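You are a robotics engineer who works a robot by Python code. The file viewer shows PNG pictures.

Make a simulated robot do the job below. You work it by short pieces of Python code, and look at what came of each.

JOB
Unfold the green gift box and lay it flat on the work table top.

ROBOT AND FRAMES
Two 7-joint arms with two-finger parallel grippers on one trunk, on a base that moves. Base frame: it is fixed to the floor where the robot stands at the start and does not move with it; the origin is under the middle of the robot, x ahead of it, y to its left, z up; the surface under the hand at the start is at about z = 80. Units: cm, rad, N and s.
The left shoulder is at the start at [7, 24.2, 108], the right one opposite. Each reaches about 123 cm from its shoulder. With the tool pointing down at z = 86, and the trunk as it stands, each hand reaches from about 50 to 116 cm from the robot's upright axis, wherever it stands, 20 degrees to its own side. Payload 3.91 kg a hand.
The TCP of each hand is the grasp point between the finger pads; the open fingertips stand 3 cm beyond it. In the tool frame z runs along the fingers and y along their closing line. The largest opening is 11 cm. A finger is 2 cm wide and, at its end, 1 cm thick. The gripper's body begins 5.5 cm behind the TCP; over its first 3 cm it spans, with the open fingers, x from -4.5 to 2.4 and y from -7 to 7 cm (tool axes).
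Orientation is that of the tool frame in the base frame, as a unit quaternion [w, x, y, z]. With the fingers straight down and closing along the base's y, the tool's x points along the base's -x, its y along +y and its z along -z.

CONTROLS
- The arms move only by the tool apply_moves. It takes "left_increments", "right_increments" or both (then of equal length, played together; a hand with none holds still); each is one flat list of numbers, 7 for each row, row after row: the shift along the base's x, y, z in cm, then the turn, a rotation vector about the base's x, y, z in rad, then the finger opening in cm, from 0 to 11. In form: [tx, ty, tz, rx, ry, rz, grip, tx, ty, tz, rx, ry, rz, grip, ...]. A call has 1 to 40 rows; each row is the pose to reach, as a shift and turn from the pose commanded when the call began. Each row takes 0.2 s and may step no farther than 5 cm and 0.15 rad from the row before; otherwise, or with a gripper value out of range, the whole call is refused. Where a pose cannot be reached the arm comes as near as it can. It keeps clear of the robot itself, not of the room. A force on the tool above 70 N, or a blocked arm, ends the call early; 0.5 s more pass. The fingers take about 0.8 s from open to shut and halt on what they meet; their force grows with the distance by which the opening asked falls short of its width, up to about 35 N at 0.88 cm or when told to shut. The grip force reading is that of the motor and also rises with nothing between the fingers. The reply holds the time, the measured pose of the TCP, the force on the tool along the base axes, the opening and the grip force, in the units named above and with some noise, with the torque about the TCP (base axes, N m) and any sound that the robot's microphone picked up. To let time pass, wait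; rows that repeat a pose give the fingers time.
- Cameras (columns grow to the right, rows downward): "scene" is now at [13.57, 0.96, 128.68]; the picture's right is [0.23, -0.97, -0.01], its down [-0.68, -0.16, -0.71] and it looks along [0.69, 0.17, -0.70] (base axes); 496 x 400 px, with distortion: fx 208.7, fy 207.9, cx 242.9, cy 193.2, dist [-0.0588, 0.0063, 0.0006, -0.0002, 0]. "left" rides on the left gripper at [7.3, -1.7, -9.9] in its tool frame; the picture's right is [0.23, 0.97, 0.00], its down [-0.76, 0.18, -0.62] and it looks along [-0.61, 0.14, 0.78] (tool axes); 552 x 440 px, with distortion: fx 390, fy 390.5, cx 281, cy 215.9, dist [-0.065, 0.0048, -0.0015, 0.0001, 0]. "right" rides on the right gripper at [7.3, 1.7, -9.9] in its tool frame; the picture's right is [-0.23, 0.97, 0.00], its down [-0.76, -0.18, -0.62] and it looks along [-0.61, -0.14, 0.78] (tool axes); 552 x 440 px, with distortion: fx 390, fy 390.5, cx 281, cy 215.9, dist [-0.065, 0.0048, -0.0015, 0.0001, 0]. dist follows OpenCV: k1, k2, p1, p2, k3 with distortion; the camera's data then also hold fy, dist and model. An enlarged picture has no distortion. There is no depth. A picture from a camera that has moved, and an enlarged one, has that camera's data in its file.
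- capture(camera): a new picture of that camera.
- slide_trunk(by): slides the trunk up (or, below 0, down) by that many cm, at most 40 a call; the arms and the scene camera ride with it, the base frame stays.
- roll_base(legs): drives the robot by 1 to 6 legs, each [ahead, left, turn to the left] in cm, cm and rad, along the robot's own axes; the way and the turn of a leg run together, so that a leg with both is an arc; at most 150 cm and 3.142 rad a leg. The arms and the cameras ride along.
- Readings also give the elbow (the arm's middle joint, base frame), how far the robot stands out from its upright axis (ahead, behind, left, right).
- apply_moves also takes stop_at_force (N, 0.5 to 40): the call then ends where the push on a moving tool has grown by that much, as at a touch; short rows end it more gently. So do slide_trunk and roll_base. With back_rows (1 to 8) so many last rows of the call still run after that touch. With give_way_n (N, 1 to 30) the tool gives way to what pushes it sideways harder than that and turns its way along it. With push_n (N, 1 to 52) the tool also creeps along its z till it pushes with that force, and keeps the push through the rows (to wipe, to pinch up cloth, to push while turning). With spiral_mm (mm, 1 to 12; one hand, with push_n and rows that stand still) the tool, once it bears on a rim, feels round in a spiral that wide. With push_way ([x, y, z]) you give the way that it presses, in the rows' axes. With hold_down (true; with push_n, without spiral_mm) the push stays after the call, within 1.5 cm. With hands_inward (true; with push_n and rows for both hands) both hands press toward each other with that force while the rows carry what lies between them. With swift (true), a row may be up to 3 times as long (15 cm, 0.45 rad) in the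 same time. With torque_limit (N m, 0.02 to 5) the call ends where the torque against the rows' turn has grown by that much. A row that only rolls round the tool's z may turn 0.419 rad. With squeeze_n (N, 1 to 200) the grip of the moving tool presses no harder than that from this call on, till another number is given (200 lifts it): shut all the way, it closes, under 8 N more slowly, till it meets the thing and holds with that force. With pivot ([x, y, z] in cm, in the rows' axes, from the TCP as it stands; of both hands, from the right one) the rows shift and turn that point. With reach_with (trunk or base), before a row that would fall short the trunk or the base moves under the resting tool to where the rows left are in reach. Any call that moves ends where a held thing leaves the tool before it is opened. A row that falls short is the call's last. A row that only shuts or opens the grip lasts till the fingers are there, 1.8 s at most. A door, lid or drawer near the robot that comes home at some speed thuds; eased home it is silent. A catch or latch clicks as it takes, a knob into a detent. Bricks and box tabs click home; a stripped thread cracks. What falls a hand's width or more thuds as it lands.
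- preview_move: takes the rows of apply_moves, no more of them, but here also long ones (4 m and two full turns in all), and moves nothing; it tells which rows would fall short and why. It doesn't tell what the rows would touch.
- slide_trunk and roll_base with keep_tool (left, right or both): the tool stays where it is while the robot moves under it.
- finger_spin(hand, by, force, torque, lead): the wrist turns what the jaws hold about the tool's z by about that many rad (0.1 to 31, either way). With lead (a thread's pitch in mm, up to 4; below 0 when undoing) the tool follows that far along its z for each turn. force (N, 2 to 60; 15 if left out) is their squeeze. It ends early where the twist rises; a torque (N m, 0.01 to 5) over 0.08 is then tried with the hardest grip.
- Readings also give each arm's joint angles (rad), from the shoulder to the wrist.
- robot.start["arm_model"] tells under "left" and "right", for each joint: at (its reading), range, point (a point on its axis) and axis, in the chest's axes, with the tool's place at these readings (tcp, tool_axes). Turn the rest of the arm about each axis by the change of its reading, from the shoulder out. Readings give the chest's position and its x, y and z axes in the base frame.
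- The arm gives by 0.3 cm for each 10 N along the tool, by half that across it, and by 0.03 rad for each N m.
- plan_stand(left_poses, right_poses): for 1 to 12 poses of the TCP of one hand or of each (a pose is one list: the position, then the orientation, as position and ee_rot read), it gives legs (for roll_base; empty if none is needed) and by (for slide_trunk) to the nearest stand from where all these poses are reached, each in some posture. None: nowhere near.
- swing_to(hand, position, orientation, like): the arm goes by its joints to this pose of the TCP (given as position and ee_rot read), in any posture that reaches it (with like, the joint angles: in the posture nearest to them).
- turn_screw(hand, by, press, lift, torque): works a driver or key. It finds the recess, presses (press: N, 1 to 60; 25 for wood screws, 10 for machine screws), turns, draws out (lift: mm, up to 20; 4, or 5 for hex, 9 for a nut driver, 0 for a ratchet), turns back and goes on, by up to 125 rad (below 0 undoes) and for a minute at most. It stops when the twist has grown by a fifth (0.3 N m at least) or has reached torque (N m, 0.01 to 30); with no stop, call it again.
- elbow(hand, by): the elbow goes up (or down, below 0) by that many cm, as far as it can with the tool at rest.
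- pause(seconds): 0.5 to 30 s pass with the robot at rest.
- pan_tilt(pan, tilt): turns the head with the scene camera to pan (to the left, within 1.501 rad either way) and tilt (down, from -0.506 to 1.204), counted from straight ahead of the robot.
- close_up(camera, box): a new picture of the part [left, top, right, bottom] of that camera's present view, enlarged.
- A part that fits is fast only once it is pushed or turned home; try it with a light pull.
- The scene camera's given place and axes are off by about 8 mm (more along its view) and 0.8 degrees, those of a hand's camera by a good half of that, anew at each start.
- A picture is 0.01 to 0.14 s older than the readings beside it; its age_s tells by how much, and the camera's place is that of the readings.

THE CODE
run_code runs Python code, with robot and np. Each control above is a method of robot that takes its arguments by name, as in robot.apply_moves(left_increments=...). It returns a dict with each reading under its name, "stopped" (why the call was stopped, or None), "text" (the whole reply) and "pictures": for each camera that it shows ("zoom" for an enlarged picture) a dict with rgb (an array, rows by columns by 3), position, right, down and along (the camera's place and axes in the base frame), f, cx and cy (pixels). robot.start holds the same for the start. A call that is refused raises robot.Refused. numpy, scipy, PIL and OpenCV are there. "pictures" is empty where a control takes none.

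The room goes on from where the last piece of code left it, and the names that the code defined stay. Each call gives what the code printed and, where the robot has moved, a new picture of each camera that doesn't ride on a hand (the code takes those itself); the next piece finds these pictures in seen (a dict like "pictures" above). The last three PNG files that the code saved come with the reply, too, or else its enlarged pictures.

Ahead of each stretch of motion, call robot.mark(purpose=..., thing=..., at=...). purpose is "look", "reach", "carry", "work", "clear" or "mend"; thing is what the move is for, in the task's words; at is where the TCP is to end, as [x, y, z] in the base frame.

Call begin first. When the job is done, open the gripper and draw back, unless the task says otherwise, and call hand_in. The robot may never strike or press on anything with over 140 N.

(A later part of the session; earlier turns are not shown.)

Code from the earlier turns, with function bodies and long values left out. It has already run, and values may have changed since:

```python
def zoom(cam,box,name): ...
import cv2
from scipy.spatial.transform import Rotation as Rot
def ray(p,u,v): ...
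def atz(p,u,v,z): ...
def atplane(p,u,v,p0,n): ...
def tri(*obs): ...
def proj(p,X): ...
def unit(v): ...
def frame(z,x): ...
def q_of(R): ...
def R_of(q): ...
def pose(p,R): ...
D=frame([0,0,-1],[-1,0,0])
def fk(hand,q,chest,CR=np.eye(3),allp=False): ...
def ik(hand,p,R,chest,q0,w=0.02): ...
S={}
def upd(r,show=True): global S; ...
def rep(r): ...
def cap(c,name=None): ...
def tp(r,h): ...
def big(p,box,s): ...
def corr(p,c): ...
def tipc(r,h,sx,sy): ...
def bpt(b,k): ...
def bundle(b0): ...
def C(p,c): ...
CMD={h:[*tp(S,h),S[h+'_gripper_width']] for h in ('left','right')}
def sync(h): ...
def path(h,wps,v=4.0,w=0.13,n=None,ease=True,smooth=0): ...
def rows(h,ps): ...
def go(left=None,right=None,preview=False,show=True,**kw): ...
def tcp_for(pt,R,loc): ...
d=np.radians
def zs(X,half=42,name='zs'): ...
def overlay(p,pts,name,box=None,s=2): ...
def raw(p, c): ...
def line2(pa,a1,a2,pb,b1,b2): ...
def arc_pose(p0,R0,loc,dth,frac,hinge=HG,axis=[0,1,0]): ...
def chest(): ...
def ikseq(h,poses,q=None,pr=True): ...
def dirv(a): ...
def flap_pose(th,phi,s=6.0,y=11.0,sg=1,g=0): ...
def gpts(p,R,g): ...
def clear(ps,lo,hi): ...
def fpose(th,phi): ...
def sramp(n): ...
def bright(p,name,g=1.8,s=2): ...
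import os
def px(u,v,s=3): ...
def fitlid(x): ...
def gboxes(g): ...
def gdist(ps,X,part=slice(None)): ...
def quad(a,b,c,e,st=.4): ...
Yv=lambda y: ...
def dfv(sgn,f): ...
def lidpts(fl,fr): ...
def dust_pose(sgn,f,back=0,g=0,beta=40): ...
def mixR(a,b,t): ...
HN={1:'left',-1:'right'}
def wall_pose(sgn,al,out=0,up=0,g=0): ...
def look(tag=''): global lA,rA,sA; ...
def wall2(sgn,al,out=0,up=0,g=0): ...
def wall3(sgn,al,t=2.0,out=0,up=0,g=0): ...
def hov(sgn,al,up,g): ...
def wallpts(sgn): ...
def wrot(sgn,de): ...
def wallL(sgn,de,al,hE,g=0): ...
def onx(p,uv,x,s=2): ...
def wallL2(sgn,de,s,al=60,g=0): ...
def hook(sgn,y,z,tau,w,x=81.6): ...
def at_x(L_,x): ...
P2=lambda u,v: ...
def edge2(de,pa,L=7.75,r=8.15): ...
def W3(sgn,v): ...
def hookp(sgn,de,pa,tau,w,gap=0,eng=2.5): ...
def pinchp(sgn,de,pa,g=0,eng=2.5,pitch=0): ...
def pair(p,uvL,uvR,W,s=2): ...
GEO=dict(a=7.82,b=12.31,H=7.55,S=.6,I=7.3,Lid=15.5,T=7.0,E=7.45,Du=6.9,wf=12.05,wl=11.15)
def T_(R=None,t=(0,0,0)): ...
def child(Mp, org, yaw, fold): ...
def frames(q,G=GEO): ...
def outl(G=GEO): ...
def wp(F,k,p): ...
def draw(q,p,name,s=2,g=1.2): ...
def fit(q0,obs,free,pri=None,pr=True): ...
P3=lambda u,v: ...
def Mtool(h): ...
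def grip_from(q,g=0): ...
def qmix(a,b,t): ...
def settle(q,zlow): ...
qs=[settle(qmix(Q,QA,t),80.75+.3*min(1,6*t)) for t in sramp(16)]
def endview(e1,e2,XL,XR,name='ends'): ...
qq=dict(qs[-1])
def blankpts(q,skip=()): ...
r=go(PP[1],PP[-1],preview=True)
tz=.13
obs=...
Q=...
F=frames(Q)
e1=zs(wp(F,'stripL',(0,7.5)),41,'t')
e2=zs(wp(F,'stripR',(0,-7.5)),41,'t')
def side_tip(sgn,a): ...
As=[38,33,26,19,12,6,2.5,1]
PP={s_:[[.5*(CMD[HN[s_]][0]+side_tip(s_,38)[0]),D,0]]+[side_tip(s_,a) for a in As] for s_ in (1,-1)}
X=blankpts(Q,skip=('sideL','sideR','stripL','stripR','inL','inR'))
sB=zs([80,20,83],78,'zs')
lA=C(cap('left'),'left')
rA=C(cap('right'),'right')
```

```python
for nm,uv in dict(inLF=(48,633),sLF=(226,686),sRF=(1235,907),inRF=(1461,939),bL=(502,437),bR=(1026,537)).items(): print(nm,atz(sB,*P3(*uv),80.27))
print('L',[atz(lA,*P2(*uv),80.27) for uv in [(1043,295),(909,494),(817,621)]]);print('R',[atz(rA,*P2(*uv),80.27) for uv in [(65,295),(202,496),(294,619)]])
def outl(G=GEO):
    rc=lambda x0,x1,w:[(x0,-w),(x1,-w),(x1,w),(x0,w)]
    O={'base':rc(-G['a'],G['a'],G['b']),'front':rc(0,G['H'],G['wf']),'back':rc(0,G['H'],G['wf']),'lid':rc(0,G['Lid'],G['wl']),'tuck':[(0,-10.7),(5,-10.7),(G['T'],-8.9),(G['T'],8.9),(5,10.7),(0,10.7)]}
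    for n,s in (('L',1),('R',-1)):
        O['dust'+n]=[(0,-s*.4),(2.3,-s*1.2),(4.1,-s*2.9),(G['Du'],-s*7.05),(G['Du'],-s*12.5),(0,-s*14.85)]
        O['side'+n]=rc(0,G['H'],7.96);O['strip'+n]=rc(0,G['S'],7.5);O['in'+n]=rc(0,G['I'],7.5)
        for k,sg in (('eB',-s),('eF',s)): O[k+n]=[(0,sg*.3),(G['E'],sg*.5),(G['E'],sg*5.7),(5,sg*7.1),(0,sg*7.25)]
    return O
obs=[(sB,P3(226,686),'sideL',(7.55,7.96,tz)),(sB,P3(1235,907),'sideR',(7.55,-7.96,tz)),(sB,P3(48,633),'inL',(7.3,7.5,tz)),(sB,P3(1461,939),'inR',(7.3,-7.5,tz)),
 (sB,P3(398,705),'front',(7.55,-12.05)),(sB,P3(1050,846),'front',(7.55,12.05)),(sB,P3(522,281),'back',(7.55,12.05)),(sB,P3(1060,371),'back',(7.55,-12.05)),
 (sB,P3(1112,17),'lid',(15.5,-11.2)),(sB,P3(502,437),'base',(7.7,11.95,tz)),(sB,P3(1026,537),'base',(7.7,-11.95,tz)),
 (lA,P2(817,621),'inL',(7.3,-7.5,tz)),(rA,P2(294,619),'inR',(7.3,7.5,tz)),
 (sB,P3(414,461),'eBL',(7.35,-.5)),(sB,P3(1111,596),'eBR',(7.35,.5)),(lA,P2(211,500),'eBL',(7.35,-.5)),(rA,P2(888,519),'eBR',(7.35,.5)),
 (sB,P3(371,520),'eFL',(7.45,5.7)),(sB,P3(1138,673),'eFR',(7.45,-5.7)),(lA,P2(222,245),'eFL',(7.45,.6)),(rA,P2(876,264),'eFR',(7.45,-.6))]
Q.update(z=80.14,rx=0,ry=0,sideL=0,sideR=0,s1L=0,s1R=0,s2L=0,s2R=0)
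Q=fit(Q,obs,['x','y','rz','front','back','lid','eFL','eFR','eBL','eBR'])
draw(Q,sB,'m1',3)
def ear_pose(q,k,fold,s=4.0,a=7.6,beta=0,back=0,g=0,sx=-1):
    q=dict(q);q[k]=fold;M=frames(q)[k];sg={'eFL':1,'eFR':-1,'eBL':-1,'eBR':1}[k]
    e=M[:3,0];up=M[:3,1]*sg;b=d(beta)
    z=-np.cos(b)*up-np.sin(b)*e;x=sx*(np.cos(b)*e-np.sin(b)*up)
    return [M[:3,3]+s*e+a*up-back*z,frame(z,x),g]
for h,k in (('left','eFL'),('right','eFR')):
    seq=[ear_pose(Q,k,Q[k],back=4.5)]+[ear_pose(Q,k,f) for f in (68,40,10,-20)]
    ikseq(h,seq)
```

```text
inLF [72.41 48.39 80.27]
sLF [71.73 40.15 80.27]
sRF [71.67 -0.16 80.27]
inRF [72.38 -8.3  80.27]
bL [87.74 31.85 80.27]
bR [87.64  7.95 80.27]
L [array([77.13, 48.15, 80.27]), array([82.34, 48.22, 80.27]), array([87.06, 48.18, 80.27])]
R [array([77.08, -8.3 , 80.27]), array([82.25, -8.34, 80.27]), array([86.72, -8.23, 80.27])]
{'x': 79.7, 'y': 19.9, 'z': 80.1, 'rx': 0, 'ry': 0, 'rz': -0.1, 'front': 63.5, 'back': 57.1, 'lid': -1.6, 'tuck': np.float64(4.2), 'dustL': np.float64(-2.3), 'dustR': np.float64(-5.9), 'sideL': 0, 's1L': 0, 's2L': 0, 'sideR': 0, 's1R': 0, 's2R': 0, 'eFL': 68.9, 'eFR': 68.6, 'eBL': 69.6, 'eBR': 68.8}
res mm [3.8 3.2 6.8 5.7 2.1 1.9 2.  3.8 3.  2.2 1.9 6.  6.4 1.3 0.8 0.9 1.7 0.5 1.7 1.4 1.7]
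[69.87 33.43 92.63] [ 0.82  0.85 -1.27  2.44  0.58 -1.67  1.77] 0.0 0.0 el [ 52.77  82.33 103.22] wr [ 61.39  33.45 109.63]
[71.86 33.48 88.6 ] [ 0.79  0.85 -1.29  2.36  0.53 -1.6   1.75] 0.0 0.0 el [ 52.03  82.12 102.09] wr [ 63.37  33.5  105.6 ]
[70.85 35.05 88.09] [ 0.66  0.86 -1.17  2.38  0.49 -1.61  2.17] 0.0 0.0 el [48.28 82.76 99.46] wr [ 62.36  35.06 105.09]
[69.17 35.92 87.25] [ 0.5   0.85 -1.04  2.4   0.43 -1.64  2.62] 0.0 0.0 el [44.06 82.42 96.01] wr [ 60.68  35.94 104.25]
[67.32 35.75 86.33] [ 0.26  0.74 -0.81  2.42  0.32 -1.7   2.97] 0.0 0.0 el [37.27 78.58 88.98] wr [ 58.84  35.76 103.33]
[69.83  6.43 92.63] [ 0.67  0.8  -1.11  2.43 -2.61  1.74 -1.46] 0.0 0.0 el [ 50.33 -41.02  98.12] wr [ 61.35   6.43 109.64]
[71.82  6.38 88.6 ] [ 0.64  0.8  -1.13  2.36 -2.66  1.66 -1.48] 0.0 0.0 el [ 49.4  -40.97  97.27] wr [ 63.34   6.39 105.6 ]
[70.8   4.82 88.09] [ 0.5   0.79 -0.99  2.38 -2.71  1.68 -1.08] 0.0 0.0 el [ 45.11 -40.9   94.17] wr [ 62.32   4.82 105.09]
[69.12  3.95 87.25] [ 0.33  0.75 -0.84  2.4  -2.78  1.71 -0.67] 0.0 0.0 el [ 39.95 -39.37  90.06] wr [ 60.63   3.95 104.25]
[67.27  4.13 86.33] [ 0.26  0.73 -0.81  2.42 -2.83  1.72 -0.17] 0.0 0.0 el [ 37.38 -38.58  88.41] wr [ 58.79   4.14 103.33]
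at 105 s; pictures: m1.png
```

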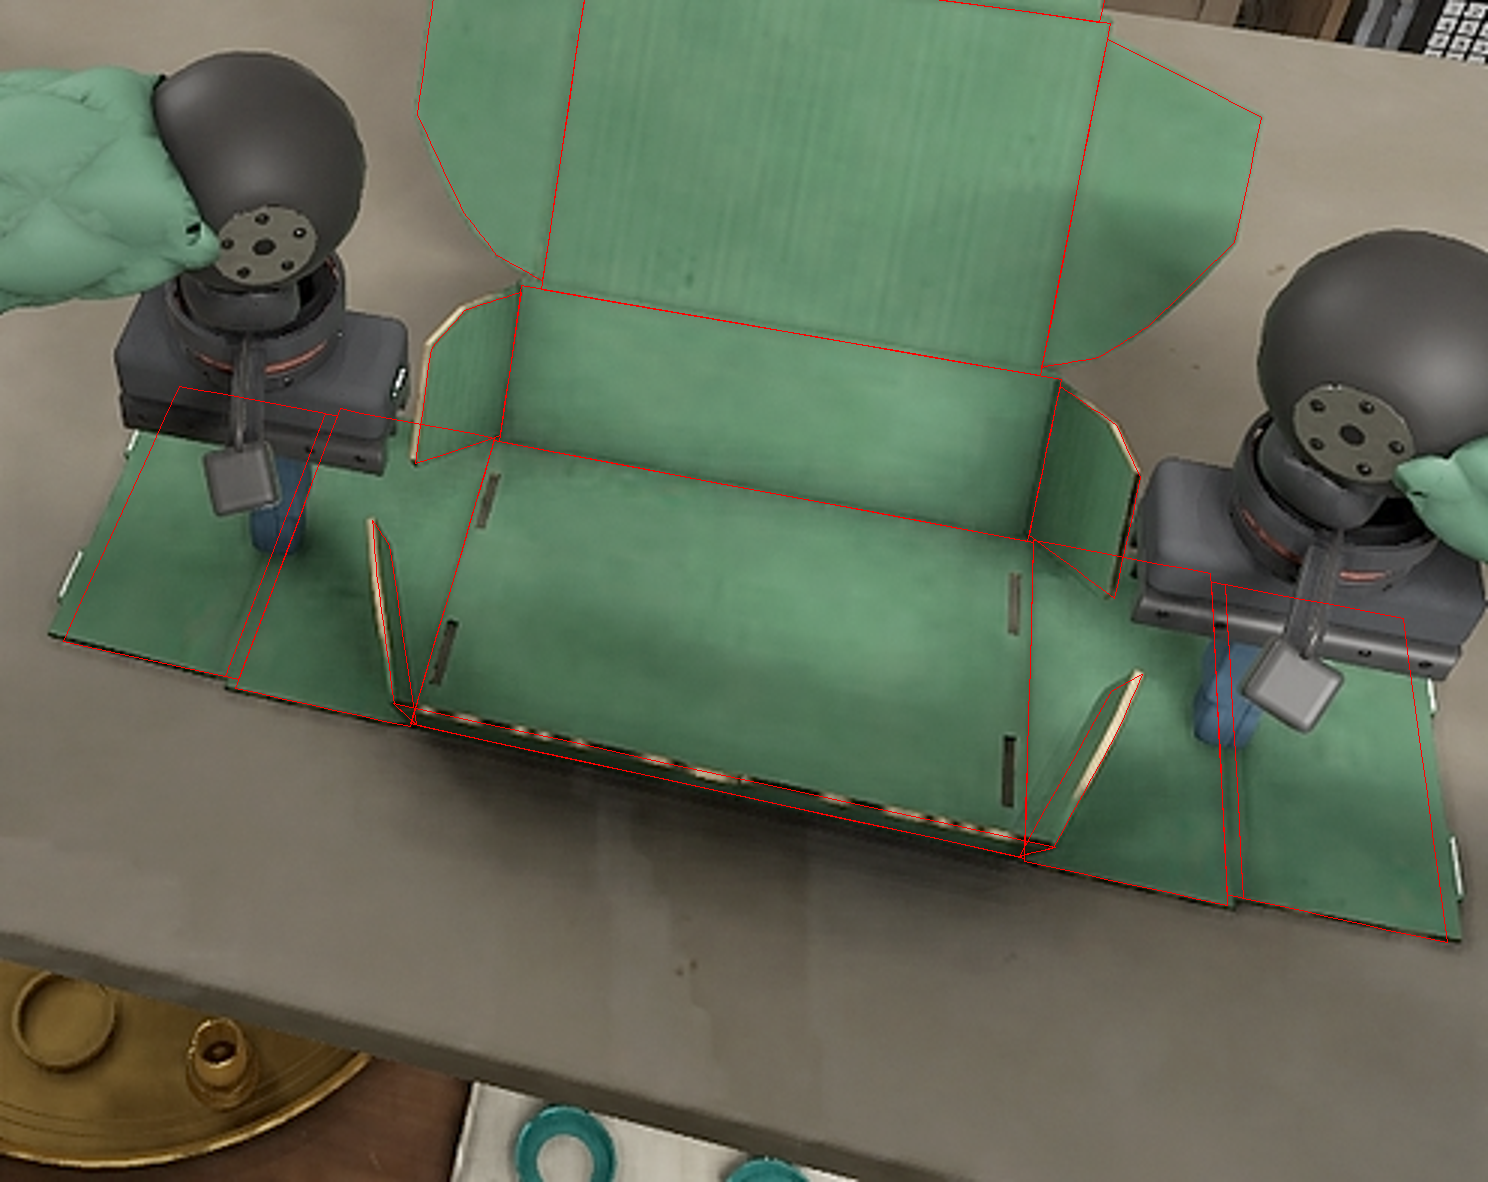

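```python
GEO['Hs']=7.85;GEO['I']=7.5;GEO['H']=7.65
import inspect
def frames(q,G=GEO):
    F={};F['base']=T_(Rot.from_euler('xyz',[q['rx'],q['ry'],q['rz']],degrees=True),[q['x'],q['y'],q['z']])
    F['front']=child(F['base'],[-G['a'],0,0],180,q['front']);F['back']=child(F['base'],[G['a'],0,0],0,q['back'])
    F['lid']=child(F['back'],[G['H'],0,0],0,q['lid']);F['tuck']=child(F['lid'],[G['Lid'],0,0],0,q['tuck'])
    for n,s in (('L',1),('R',-1)):
        F['dust'+n]=child(F['lid'],[0,s*G['wl'],0],90*s,q['dust'+n])
        F['side'+n]=child(F['base'],[0,s*G['b'],0],90*s,q['side'+n]);F['strip'+n]=child(F['side'+n],[G['Hs'],0,0],0,q['s1'+n]);F['in'+n]=child(F['strip'+n],[G['S'],0,0],0,q['s2'+n])
        F['eB'+n]=child(F['back'],[0,s*G['wf'],0],90*s,q['eB'+n]);F['eF'+n]=child(F['front'],[0,-s*G['wf'],0],-90*s,q['eF'+n])
    return F
_o=outl
def outl(G=GEO):
    O=_o(G)
    for n in 'LR': O['side'+n]=[(0,-7.96),(G['Hs'],-7.96),(G['Hs'],7.96),(0,7.96)]
    return O
PP={}
for s_,k in ((1,'eFL'),(-1,'eFR')):
    pre=ear_pose(Q,k,Q[k],s=4.9,a=7.2,beta=30,back=5.5,g=3)
    p0=CMD[HN[s_]][0]
    PP[s_]=path(HN[s_],[(p0+[0,0,5],D,0),(np.array([77,20+s_*18.5,94.5]),mixR(D,pre[1],.6),2),pre],n=8,smooth=1)
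    ikseq(HN[s_],[pre]+[ear_pose(Q,k,f,s=4.9,a=7.2,beta=30) for f in (68,25,-20)])
X=blankpts(Q,skip=('sideL','sideR','stripL','stripR','inL','inR'));print(gdist(PP[1],X),gdist(PP[-1],X))
robot.mark(purpose="reach",thing="the front wall's two ears",at=list(PP[1][-1][0]))
go(PP[1],PP[-1])
for h in CMD: print(h,np.array(S[h+'_position'])-CMD[h][0])
sB=zs([80,20,83],78,'zs');bright(sB,'zs',1.3,3);lA=C(cap('left'),'left');rA=C(cap('right'),'right');draw(Q,lA,'lA');draw(Q,rA,'rA')
```

```text
[72.98 34.74 94.03] [ 0.95  0.9  -1.22  2.24  1.28 -1.52  1.57] 0.0 0.0 el [ 54.38  84.21 108.59] wr [ 73.57  38.17 112.71]
[72.79 33.81 88.61] [ 0.89  0.88 -1.26  2.2   1.19 -1.46  1.57] 0.0 0.0 el [ 53.71  83.41 106.14] wr [ 73.32  37.38 107.27]
[70.58 36.42 87.51] [ 0.63  1.05 -1.09  2.3   1.02 -1.06  2.16] 0.0 0.0 el [ 43.16  89.11 105.46] wr [ 66.84  45.04 104.02]
[67.23 36.59 85.83] [ 0.1   0.98 -0.72  2.41  0.46 -0.92  2.94] 0.0 0.0 el [29.97 87.61 96.98] wr [56.99 45.53 99.11]
[72.93  5.09 94.03] [ 0.79  0.84 -1.02  2.24 -1.92  1.64 -1.6 ] 0.0 0.0 el [ 52.66 -42.8  102.76] wr [ 73.49   1.62 112.7 ]
[72.75  6.04 88.61] [ 0.73  0.82 -1.06  2.2  -2.01  1.58 -1.61] 0.0 0.0 el [ 51.5  -42.09 100.55] wr [ 73.28   2.48 107.27]
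[70.53  3.44 87.51] [ 0.42  0.96 -0.84  2.3  -2.15  1.2  -1.06] 0.0 0.0 el [ 40.04 -47.2   99.03] wr [ 66.76  -5.17 104.02]
[67.18  3.28 85.83] [-0.1   0.78 -0.46  2.41 -2.62  1.05 -0.46] 0.0 0.0 el [ 23.57 -41.53  88.83] wr [56.91 -5.63 99.1 ]
[2.6, 4.3, 4.2, 3.3, 3.1, 3.1, 3.0, 3.0] [2.5, 4.0, 3.9, 3.1, 3.1, 3.1, 3.0, 3.0]
t 107.8 stopped None
left [72.84 34.79 93.5 ] z [-0.03 -0.18 -0.98] F [-0.3, -0.7, 0.3] T [0.01, 0.03, 0.0] w 3.03 gf 0.0 q [ 0.92  0.91 -1.2   2.24  1.26 -1.51  1.56] el [ 53.81  85.13 107.9 ]
right [72.95  5.2  93.45] z [-0.02  0.18 -0.98] F [0.4, 0.2, 0.2] T [0.0, 0.0, 0.01] w 3.02 gf 0.0 q [ 0.78  0.83 -1.04  2.24 -1.95  1.64 -1.58] el [ 53.68 -42.14 102.34]
left [-0.14  0.05 -0.53]
right [ 0.02  0.11 -0.58]
at 108 s; pictures: scene, zs.png, lA.png, rA.png
```

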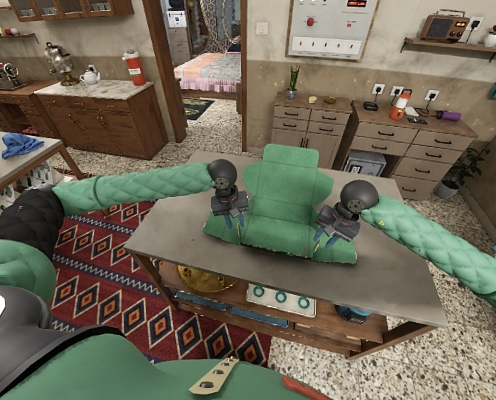

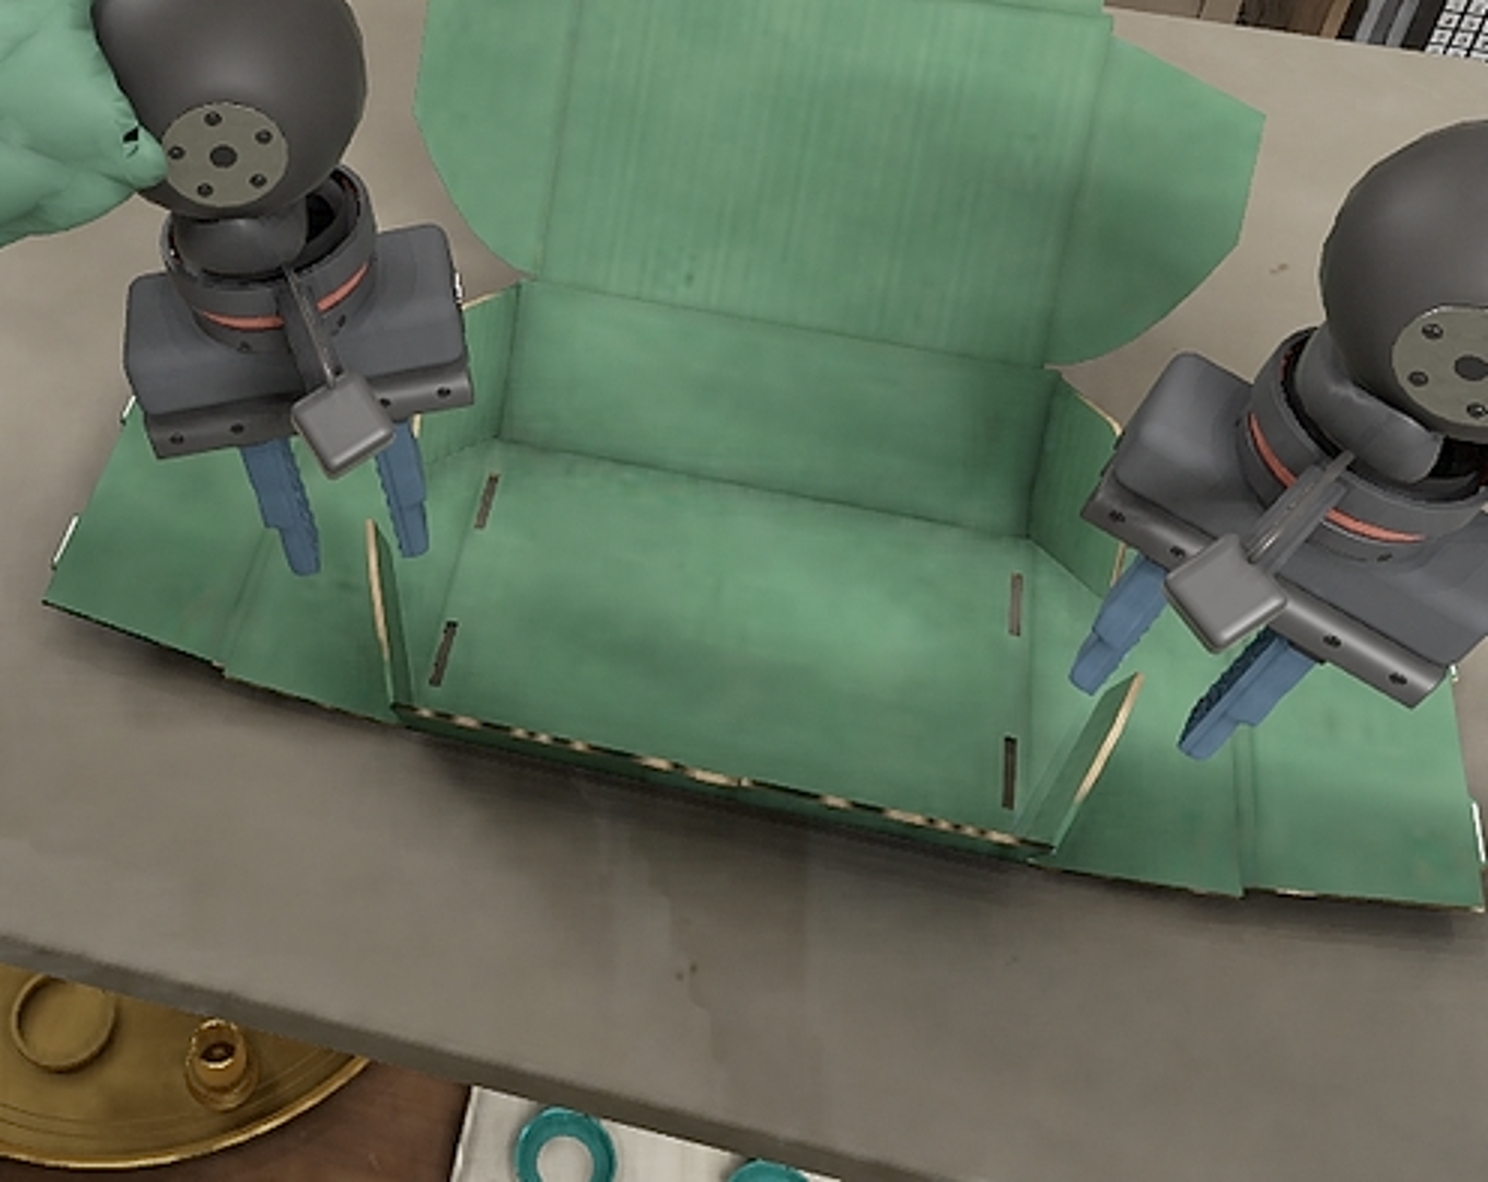

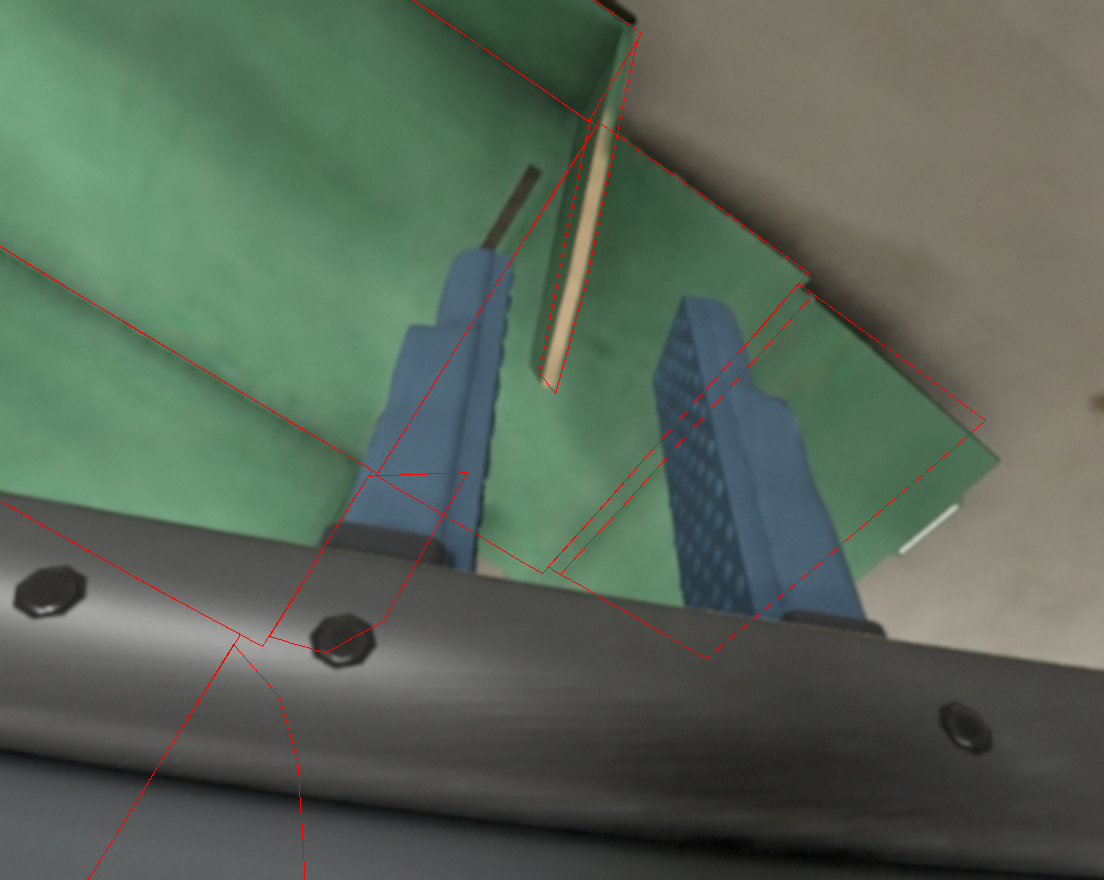

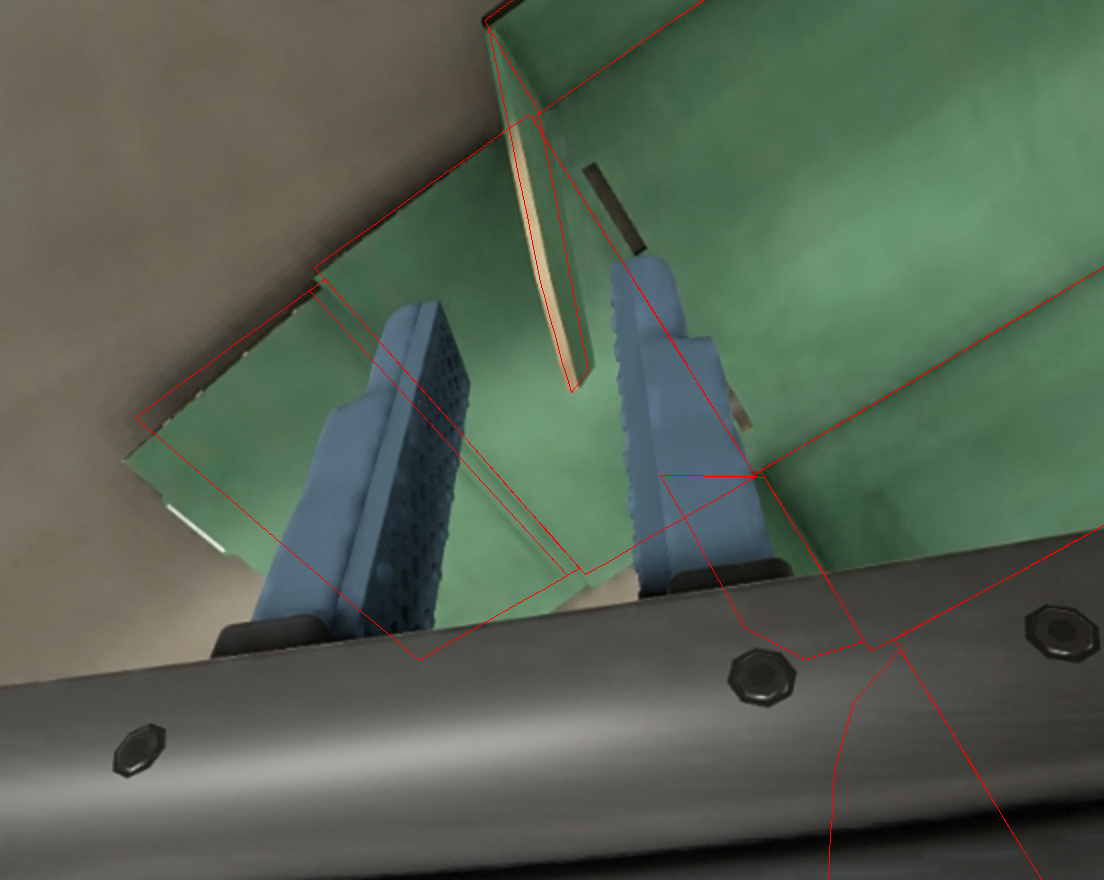

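```python
obs=[(sB,P3(224,674),'sideL',(7.85,7.96,tz)),(sB,P3(1242,896),'sideR',(7.85,-7.96,tz)),(sB,P3(42,601),'inL',(7.5,7.5,tz)),(sB,P3(1483,908),'inR',(7.5,-7.5,tz)),
 (lA,P2(810,281),'sideL',(7.85,7.96,tz)),(rA,P2(314,279),'sideR',(7.85,-7.96,tz)),(lA,P2(1000,460),'inL',(7.5,7.5,tz)),(rA,P2(123,459),'inR',(7.5,-7.5,tz)),(rA,P2(592,587),'sideR',(7.85,7.96,tz))]
Q2=fit(Q,obs,['sideL','s2L','sideR','s2R'])
print(tri((sB,*P3(224,674)),(lA,*P2(810,281))),tri((sB,*P3(42,601)),(lA,*P2(1000,460))))
print(tri((sB,*P3(1242,896)),(rA,*P2(314,279))),tri((sB,*P3(1483,908)),(rA,*P2(123,459))))
```

```text
{'x': 79.7, 'y': 19.9, 'z': 80.1, 'rx': 0, 'ry': 0, 'rz': -0.1, 'front': 63.5, 'back': 57.1, 'lid': -1.6, 'tuck': np.float64(4.2), 'dustL': np.float64(-2.3), 'dustR': np.float64(-5.9), 'sideL': 6.6, 's1L': 0, 's2L': 6.0, 'sideR': 5.4, 's1R': 0, 's2R': 9.8, 'eFL': 68.9, 'eFR': 68.6, 'eBL': 69.6, 'eBR': 68.8}
res mm [0.9 1.4 1.9 1.1 0.7 1.  2.1 3.5 1. ]
(array([71.78, 40.03, 81.22]), [0.07, 0.07]) (array([72.56, 48.23, 82.4 ]), [0.11, 0.11])
(array([71.82, -0.13, 81.1 ]), [0.02, 0.02]) (array([72.47, -8.08, 82.62]), [0.06, 0.06])
at 108 s; pictures: none, as the robot has not moved
```

```python
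Q=Q2
for h in CMD: sync(h)
KE={1:'eFL',-1:'eFR'}
PP={}
for s_ in (1,-1):
    g_=ear_pose(Q,KE[s_],Q[KE[s_]],s=4.9,a=7.2,beta=30,g=2.5)
    PP[s_]=path(HN[s_],[g_],n=3)+[[g_[0],g_[1],0]]
go(PP[1],PP[-1],squeeze_n=10)
PP={}
for s_ in (1,-1):
    PP[s_]=[]
    for t in sramp(12):
        q=dict(Q);q['front']=Q['front']+(57-Q['front'])*t;q['z']=Q['z']+.15*min(1,4*t)+.35*t**3
        PP[s_].append(ear_pose(q,KE[s_],Q[KE[s_]]+(-9-Q[KE[s_]])*t,s=4.9,a=7.2,beta=30))
print(gpts(*PP[1][-1])[:,2].min(),PP[1][-1][0])
r=go(PP[1],PP[-1],preview=True)
if 'every row' in r['text']:
    robot.mark(purpose="work",thing="unfold the front wall's ears",at=list(PP[1][-1][0]))
    go(PP[1],PP[-1])
sB=zs([78,20,83],78,'zs');bright(sB,'zs',1.3,3)
```

```text
t 111.8 stopped None
left [72.92 33.64 88.57] z [-0.03 -0.18 -0.98] F [0.0, -3.6, 0.9] T [-0.02, -0.08, 0.17] w 0.27 gf 11.5 q [ 0.88  0.89 -1.25  2.2   1.19 -1.45  1.54] el [ 53.62  83.84 106.04]
right [72.66  6.18 88.49] z [-0.03  0.19 -0.98] F [-0.3, 3.3, 0.0] T [0.07, 0.02, -0.18] w 0.28 gf 12.3 q [ 0.73  0.82 -1.08  2.2  -2.01  1.59 -1.6 ] el [ 52.54 -41.3  100.52]
83.17876241595698 [67.38 36.83 86.26]
12 rows every row is in reach
t 114.7 stopped None
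left [67.41 36.72 86.16] z [ 0.54 -0.5  -0.68] F [-0.4, -6.0, -0.1] T [0.02, 0.07, -0.07] w 0.27 gf 11.7 q [ 0.2   1.07 -0.85  2.4   0.46 -0.8   2.8 ] el [ 32.4   90.41 101.3 ]
right [67.39  3.12 86.25] z [ 0.53  0.5  -0.68] F [0.2, 6.2, -0.1] T [-0.01, 0.0, 0.05] w 0.28 gf 11.6 q [ 0.05  0.95 -0.67  2.41 -2.65  0.92 -0.49] el [ 29.55 -46.68  95.03]
at 115 s; pictures: scene, zs.png
```

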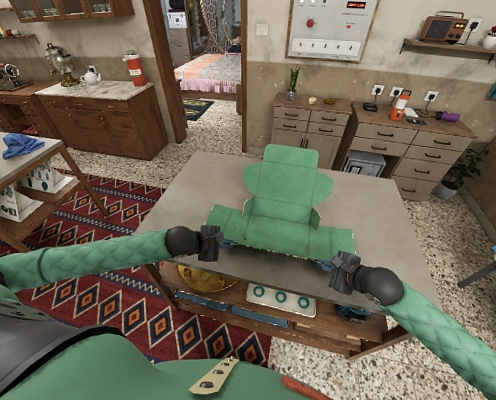

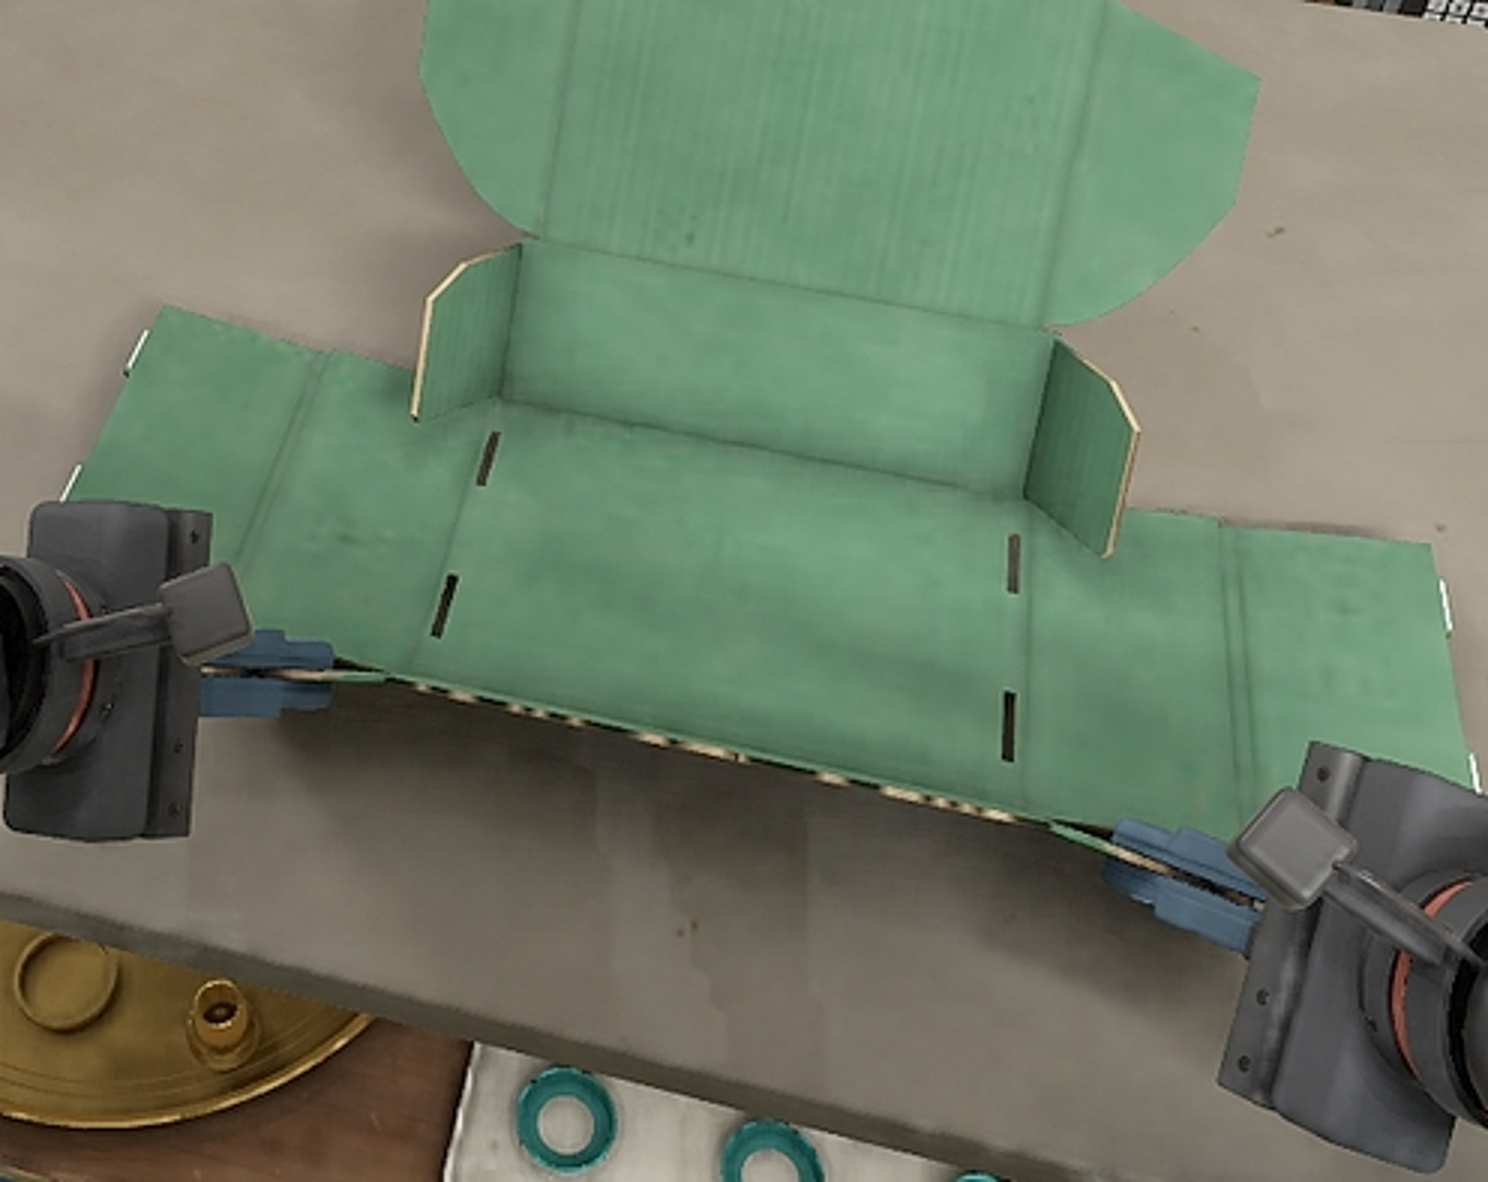

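```python
Qn=dict(Q);Qn.update(front=60,eFL=0,eFR=0)
KB={1:'eBL',-1:'eBR'}
def rear(s_,f,q=None,back=0,g=0,beta=50): return ear_pose(q or Qn,KB[s_],f,s=6.2,a=6.2,beta=beta,back=back,g=g,sx=s_)
for beta in (45,55):
    for s_ in (1,-1):
        fs=np.linspace(69,-9,5);seq=[rear(s_,69,back=5.5,g=3,beta=beta)]+[rear(s_,f,beta=beta) for f in fs]+[rear(s_,-5,back=5.5,g=3,beta=beta)]
        print(beta,s_,gdist(seq,blankpts(Qn,skip=('eBL','eBR'))),[round(gpts(*p)[:,2].min(),1) for p in seq])
        ikseq(HN[s_],[seq[i] for i in (0,1,3,5,6)],q=np.array([.95,.9,-1.2,2.1,1.2,-1.5,.8]) if s_>0 else np.array([.9,.85,-1.15,2.1,-2,1.6,.8]))
```

```text
45 1 [6.7, 3.4, 3.4, 2.5, 1.7, 1.6, 4.6] [np.float64(90.2), np.float64(85.2), np.float64(84.6), np.float64(83.8), np.float64(82.9), np.float64(81.0), np.float64(84.5)]
[85.16 35.58 93.73] [ 0.95  0.86 -1.15  2.05  1.16 -1.37  0.79] 0.0 0.0 el [ 55.54  82.73 107.79] wr [ 81.95  40.4  111.82]
[86.09 34.18 88.49] [ 0.91  0.82 -1.19  1.99  1.09 -1.32  0.78] 0.0 0.0 el [ 55.83  81.1  105.39] wr [ 82.88  39.01 106.59]
[88.35 37.32 87.03] [ 0.75  0.83 -0.98  1.78  1.61 -1.23 -0.16] 0.0 0.0 el [ 52.13  81.64 101.76] wr [ 90.04  48.96 101.96]
[91.77 38.07 84.82] [ 0.75  0.65 -0.88  1.41  1.95 -1.63 -0.92] 0.0 0.0 el [56.37 74.12 97.36] wr [100.86  51.33  94.95]
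[93.82 42.   88.13] [ 0.79  0.69 -0.86  1.4   1.96 -1.64 -0.88] 0.0 0.0 el [56.55 76.04 99.56] wr [102.13  55.37  98.76]
45 -1 [6.9, 3.4, 2.5, 0.5, -0.3, -0.6, 3.9] [np.float64(90.2), np.float64(85.2), np.float64(84.6), np.float64(83.8), np.float64(82.9), np.float64(82.0), np.float64(84.5)]
[85.11  4.24 93.73] [ 0.88  0.83 -1.07  2.05 -2.01  1.42  0.79] 0.0 0.0 el [ 55.21 -42.43 105.31] wr [ 81.88  -0.56 111.83]
[86.05  5.64 88.49] [ 0.84  0.79 -1.11  1.99 -2.08  1.37  0.77] 0.0 0.0 el [ 55.28 -40.83 103.  ] wr [ 82.81   0.83 106.59]
[88.3   2.49 87.03] [ 0.71  0.8  -0.9   1.78 -1.57  1.27 -0.15] 0.0 0.0 el [ 51.64 -41.31  99.7 ] wr [ 89.94  -9.15 101.96]
[91.71  1.73 84.82] [ 0.72  0.62 -0.82  1.41 -1.24  1.65 -0.9 ] 0.0 0.0 el [ 55.92 -33.82  95.83] wr [100.75 -11.56  94.95]
[93.75 -2.2  88.13] [ 0.75  0.66 -0.8   1.41 -1.23  1.67 -0.85] 0.0 0.0 el [ 56.2  -35.78  97.99] wr [102.01 -15.61  98.77]
55 1 [7.1, 3.2, 3.2, 3.2, 2.4, 2.8, 5.1] [np.float64(89.9), np.float64(85.2), np.float64(84.6), np.float64(83.9), np.float64(82.6), np.float64(79.3), np.float64(82.4)]
[84.28 35.8  93.43] [ 0.89  0.91 -1.14  2.13  0.99 -1.24  0.86] 0.0 0.0 el [ 52.77  84.48 107.15] wr [ 78.02  41.39 110.47]
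[86.09 34.18 88.49] [ 0.85  0.86 -1.17  2.05  0.93 -1.2   0.84] 0.0 0.0 el [ 53.64  82.42 104.65] wr [ 79.83  39.78 105.54]
[88.35 37.32 87.03] [ 0.66  0.85 -0.89  1.81  1.62 -1.08 -0.19] 0.0 0.0 el [49.02 82.49 99.97] wr [ 87.77  50.81 100.41]
[91.77 38.07 84.82] [ 0.67  0.63 -0.78  1.4   2.02 -1.58 -0.94] 0.0 0.0 el [54.06 73.72 94.78] wr [99.76 53.44 92.63]
[93.46 42.61 87.48] [ 0.69  0.69 -0.75  1.4   2.03 -1.59 -0.9 ] 0.0 0.0 el [53.85 76.08 96.83] wr [100.55  58.11  95.89]
55 -1 [7.3, 3.2, 3.2, 2.7, 1.6, 1.3, 5.0] [np.float64(89.9), np.float64(85.2), np.float64(84.6), np.float64(83.9), np.float64(83.1), np.float64(81.5), np.float64(84.1)]
[84.23  4.02 93.43] [ 0.82  0.88 -1.06  2.13 -2.18  1.29  0.84] 0.0 0.0 el [ 52.43 -44.22 104.74] wr [ 77.95  -1.54 110.47]
[86.05  5.64 88.49] [ 0.79  0.83 -1.1   2.05 -2.24  1.24  0.82] 0.0 0.0 el [ 53.08 -42.17 102.33] wr [ 79.76   0.07 105.54]
[88.3   2.49 87.03] [ 0.61  0.81 -0.83  1.82 -1.57  1.12 -0.18] 0.0 0.0 el [ 48.55 -42.15  98.04] wr [ 87.66 -10.99 100.41]
[91.71  1.73 84.82] [ 0.64  0.6  -0.72  1.41 -1.17  1.6  -0.92] 0.0 0.0 el [ 53.65 -33.4   93.42] wr [ 99.65 -13.67  92.64]
[93.39 -2.82 87.48] [ 0.66  0.66 -0.7   1.41 -1.16  1.61 -0.88] 0.0 0.0 el [ 53.52 -35.82  95.43] wr [100.42 -18.34  95.89]
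at 115 s; pictures: none, as the robot has not moved
```

```python
def front_tip(sgn,ph_,a):
    c=np.array([Q['x']-7.82-a*np.cos(d(ph_))+.14*np.sin(d(ph_))+1,Q['y']+sgn*12.05,80.14+a*np.sin(d(ph_))+.14*np.cos(d(ph_))+3])
    return [c,D,0]
PP={}
for s_ in (1,-1):
    p,R,g=CMD[HN[s_]];z_=R.as_matrix()[:,2];st_=front_tip(s_,70,7.3)
    pa=[[p,R,2.5]]+path(HN[s_],[(p-4.5*z_+[0,0,1],mixR(R,D,.15)),(np.array([68,20+s_*16,94]),mixR(R,D,.6)),(st_[0]+[.6,0,2],mixR(R,D,.95)),st_],n=14,smooth=1)
    for i,q_ in enumerate(pa): q_[2]=2.5 if i<7 else max(0,2.5-.9*(i-6))
    PP[s_]=pa
X=blankpts(Qn);print(gdist(PP[1],X),gdist(PP[-1],X))
r=go(PP[1],PP[-1],preview=True)
if 'every row' in r['text'] and min(gdist(PP[1],X)[2:]+gdist(PP[-1],X)[2:])>.3:
    robot.mark(purpose="reach",thing="the front wall, to press it down",at=list(PP[1][-1][0]))
    go(PP[1],PP[-1])
    sB=zs([78,20,83],78,'zs');lA=C(cap('left'),'left');rA=C(cap('right'),'right');draw(Qn,sB,'zs',3);draw(Qn,rA,'rA')
```

```text
[0.3, 0.4, 0.8, 2.3, 3.1, 3.1, 3.4, 3.8, 4.3, 4.3, 3.7, 3.3, 2.8, 2.2, 1.4] [0.3, 0.4, 0.8, 2.3, 3.1, 3.1, 3.4, 3.8, 4.3, 4.3, 3.7, 3.3, 2.9, 2.2, 1.4]
15 rows every row is in reach
t 118.8 stopped None
left [70.56 32.03 90.06] z [-0.01 -0.   -1.  ] F [0.8, 0.1, 1.1] T [0.01, 0.03, 0.02] w 0.0 gf 27.0 q [ 0.87  0.8  -1.24  2.25  1.09 -1.7   1.33] el [ 56.04  80.69 103.72]
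right [70.54  7.6  89.91] z [-0.01 -0.   -1.  ] F [-0.4, 1.2, -0.4] T [0.01, 0.01, 0.0] w 0.02 gf 27.1 q [ 0.82  0.75 -1.18  2.25 -2.08  1.77 -1.8 ] el [ 56.59 -38.73 101.58]
at 119 s; pictures: scene, zs.png, rA.png
```

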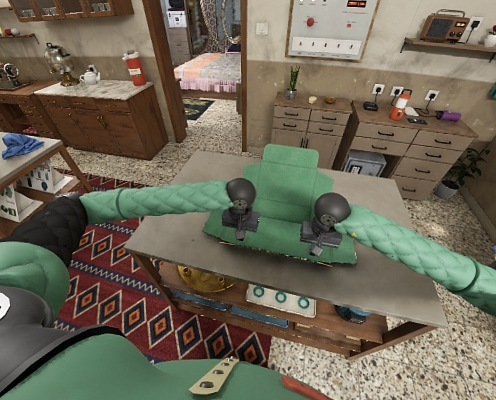

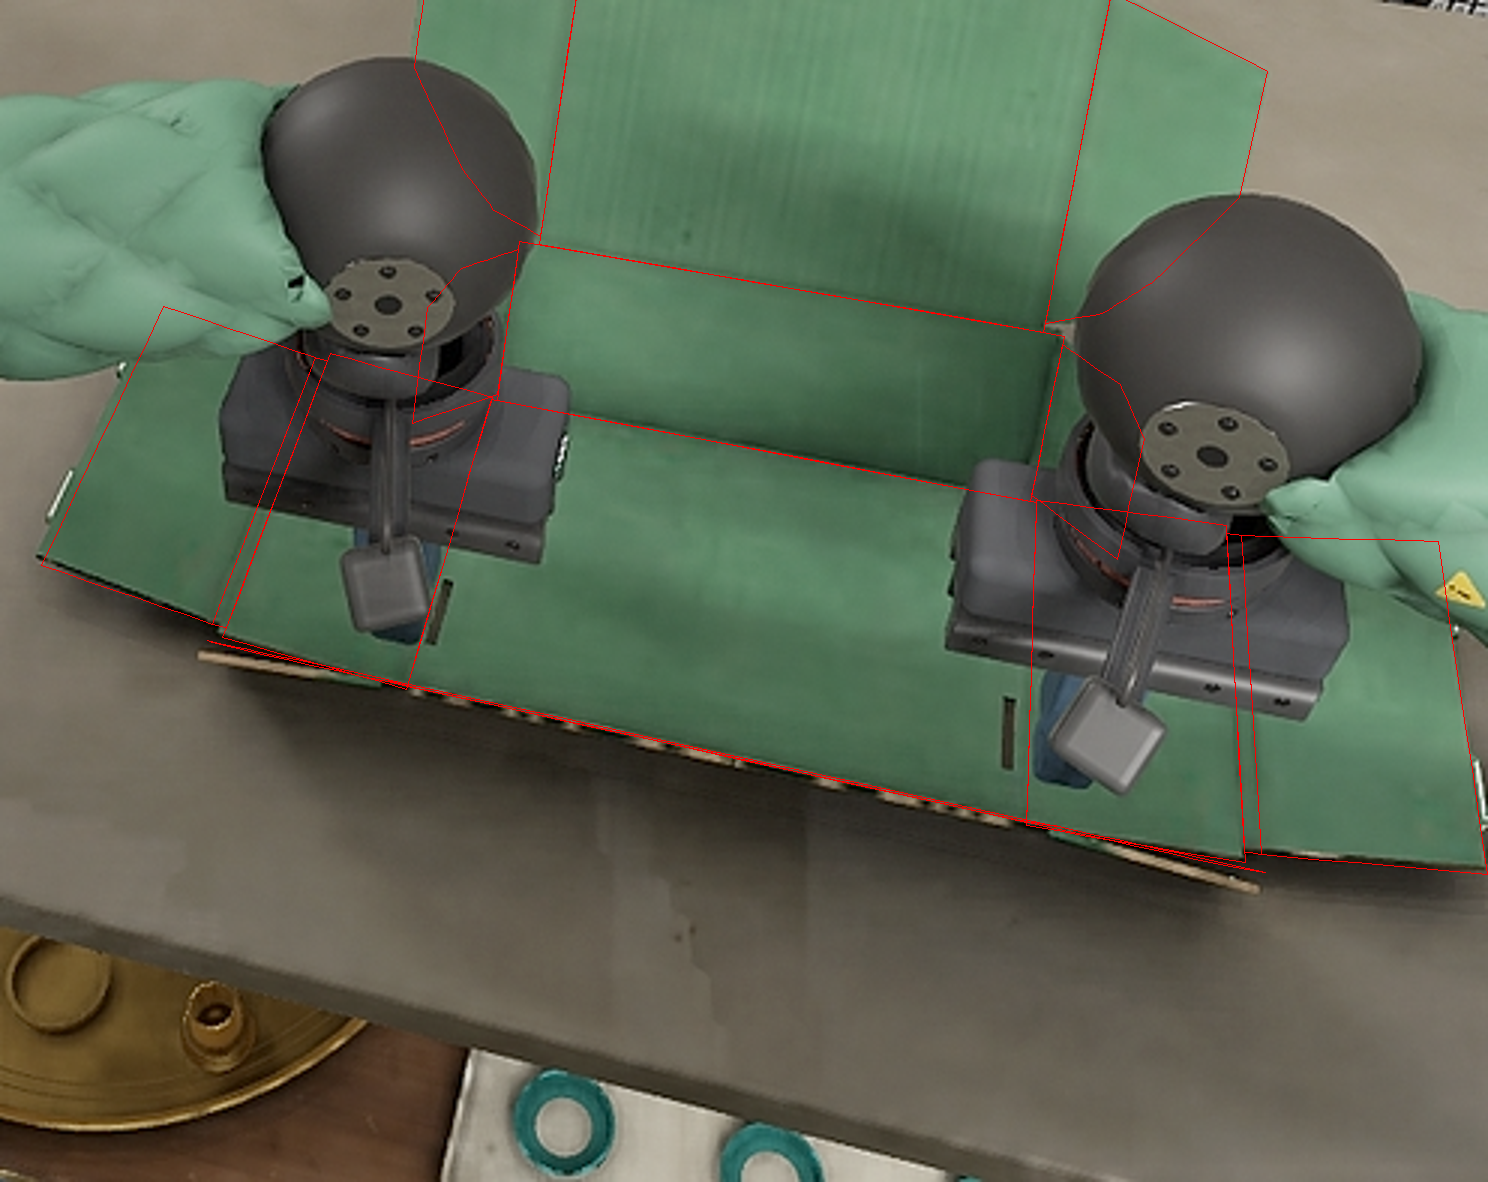

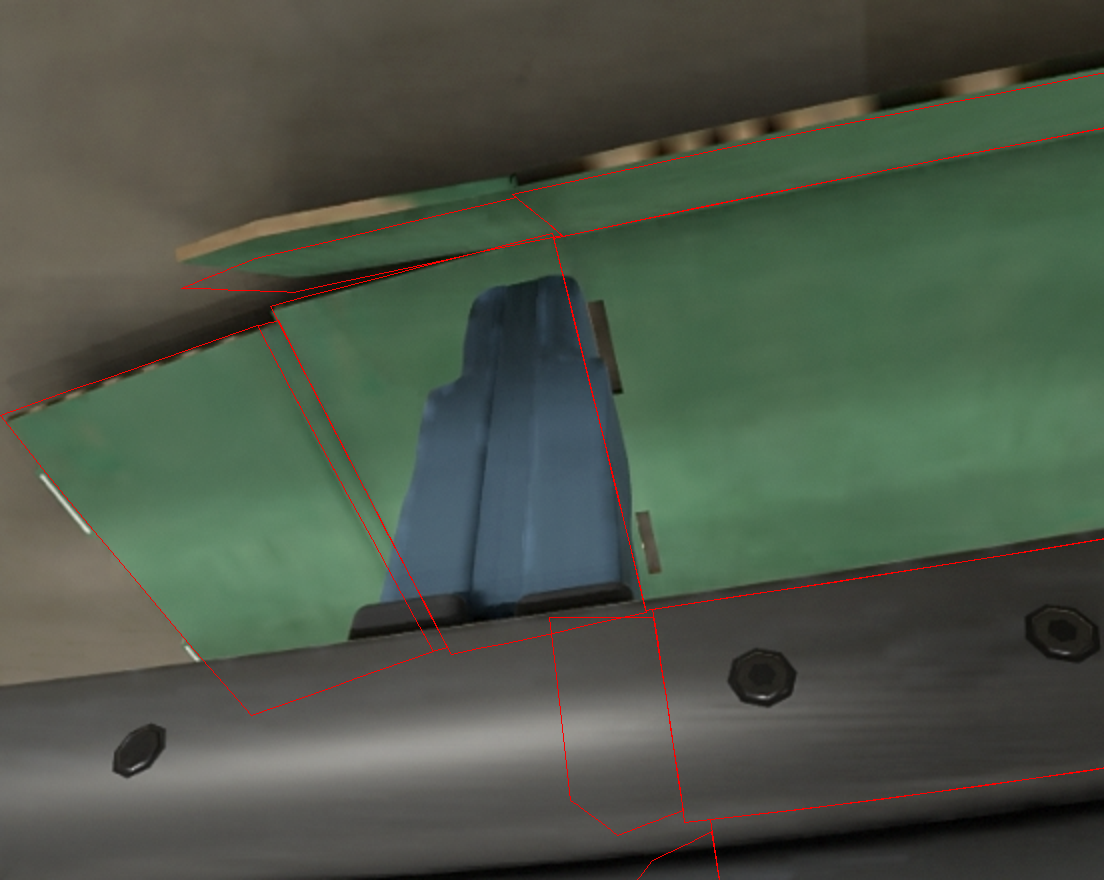

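```python
seq=[(62,6.9),(55,6.5),(46,6.1),(36,5.7),(26,5.5),(16,5.4),(8,5.4),(3.5,5.4),(2,5.4)]
PP={s_:[front_tip(s_,*v) for v in seq] for s_ in (1,-1)}
robot.mark(purpose="work",thing="lay the front wall flat",at=list(PP[1][-1][0]))
go(PP[1],PP[-1])
go(path('left',[(None,None,0)],n=5),path('right',[(None,None,0)],n=5),push_n=15,push_way=[0,0,-1])
sB=zs([80,20,83],84,'zs');lA=C(cap('left'),'left');rA=C(cap('right'),'right');Qn['front']=0;draw(Qn,sB,'zs',3);draw(Qn,rA,'rA')
```

```text
t 120.8 stopped None
left [67.51 31.97 83.37] z [-0. -0. -1.] F [-0.2, 0.0, 1.0] T [0.02, 0.02, 0.0] w 0.0 gf 27.8 q [ 0.8   0.81 -1.32  2.24  0.97 -1.62  1.34] el [ 54.04  80.95 101.11]
right [67.57  7.73 83.4 ] z [-0.  0. -1.] F [0.0, 0.7, 1.3] T [0.01, 0.05, 0.02] w 0.02 gf 27.7 q [ 0.74  0.76 -1.25  2.24 -2.2   1.7  -1.8 ] el [ 53.64 -39.05  98.92]
t 122.0 stopped None
left [67.64 32.02 83.29] z [-0. -0. -1.] F [-0.5, 0.9, 15.8] T [0.03, 0.02, 0.01] w 0.0 gf 27.6 q [ 0.79  0.81 -1.32  2.24  0.97 -1.62  1.34] el [ 53.74  80.96 101.08]
right [67.54  7.76 83.28] z [-0.  0. -1.] F [-2.1, -1.5, 16.6] T [-0.04, 0.0, -0.01] w 0.02 gf 27.2 q [ 0.74  0.76 -1.25  2.23 -2.2   1.69 -1.8 ] el [ 53.64 -39.05  98.92]
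at 122 s; pictures: scene, zs.png, rA.png
```

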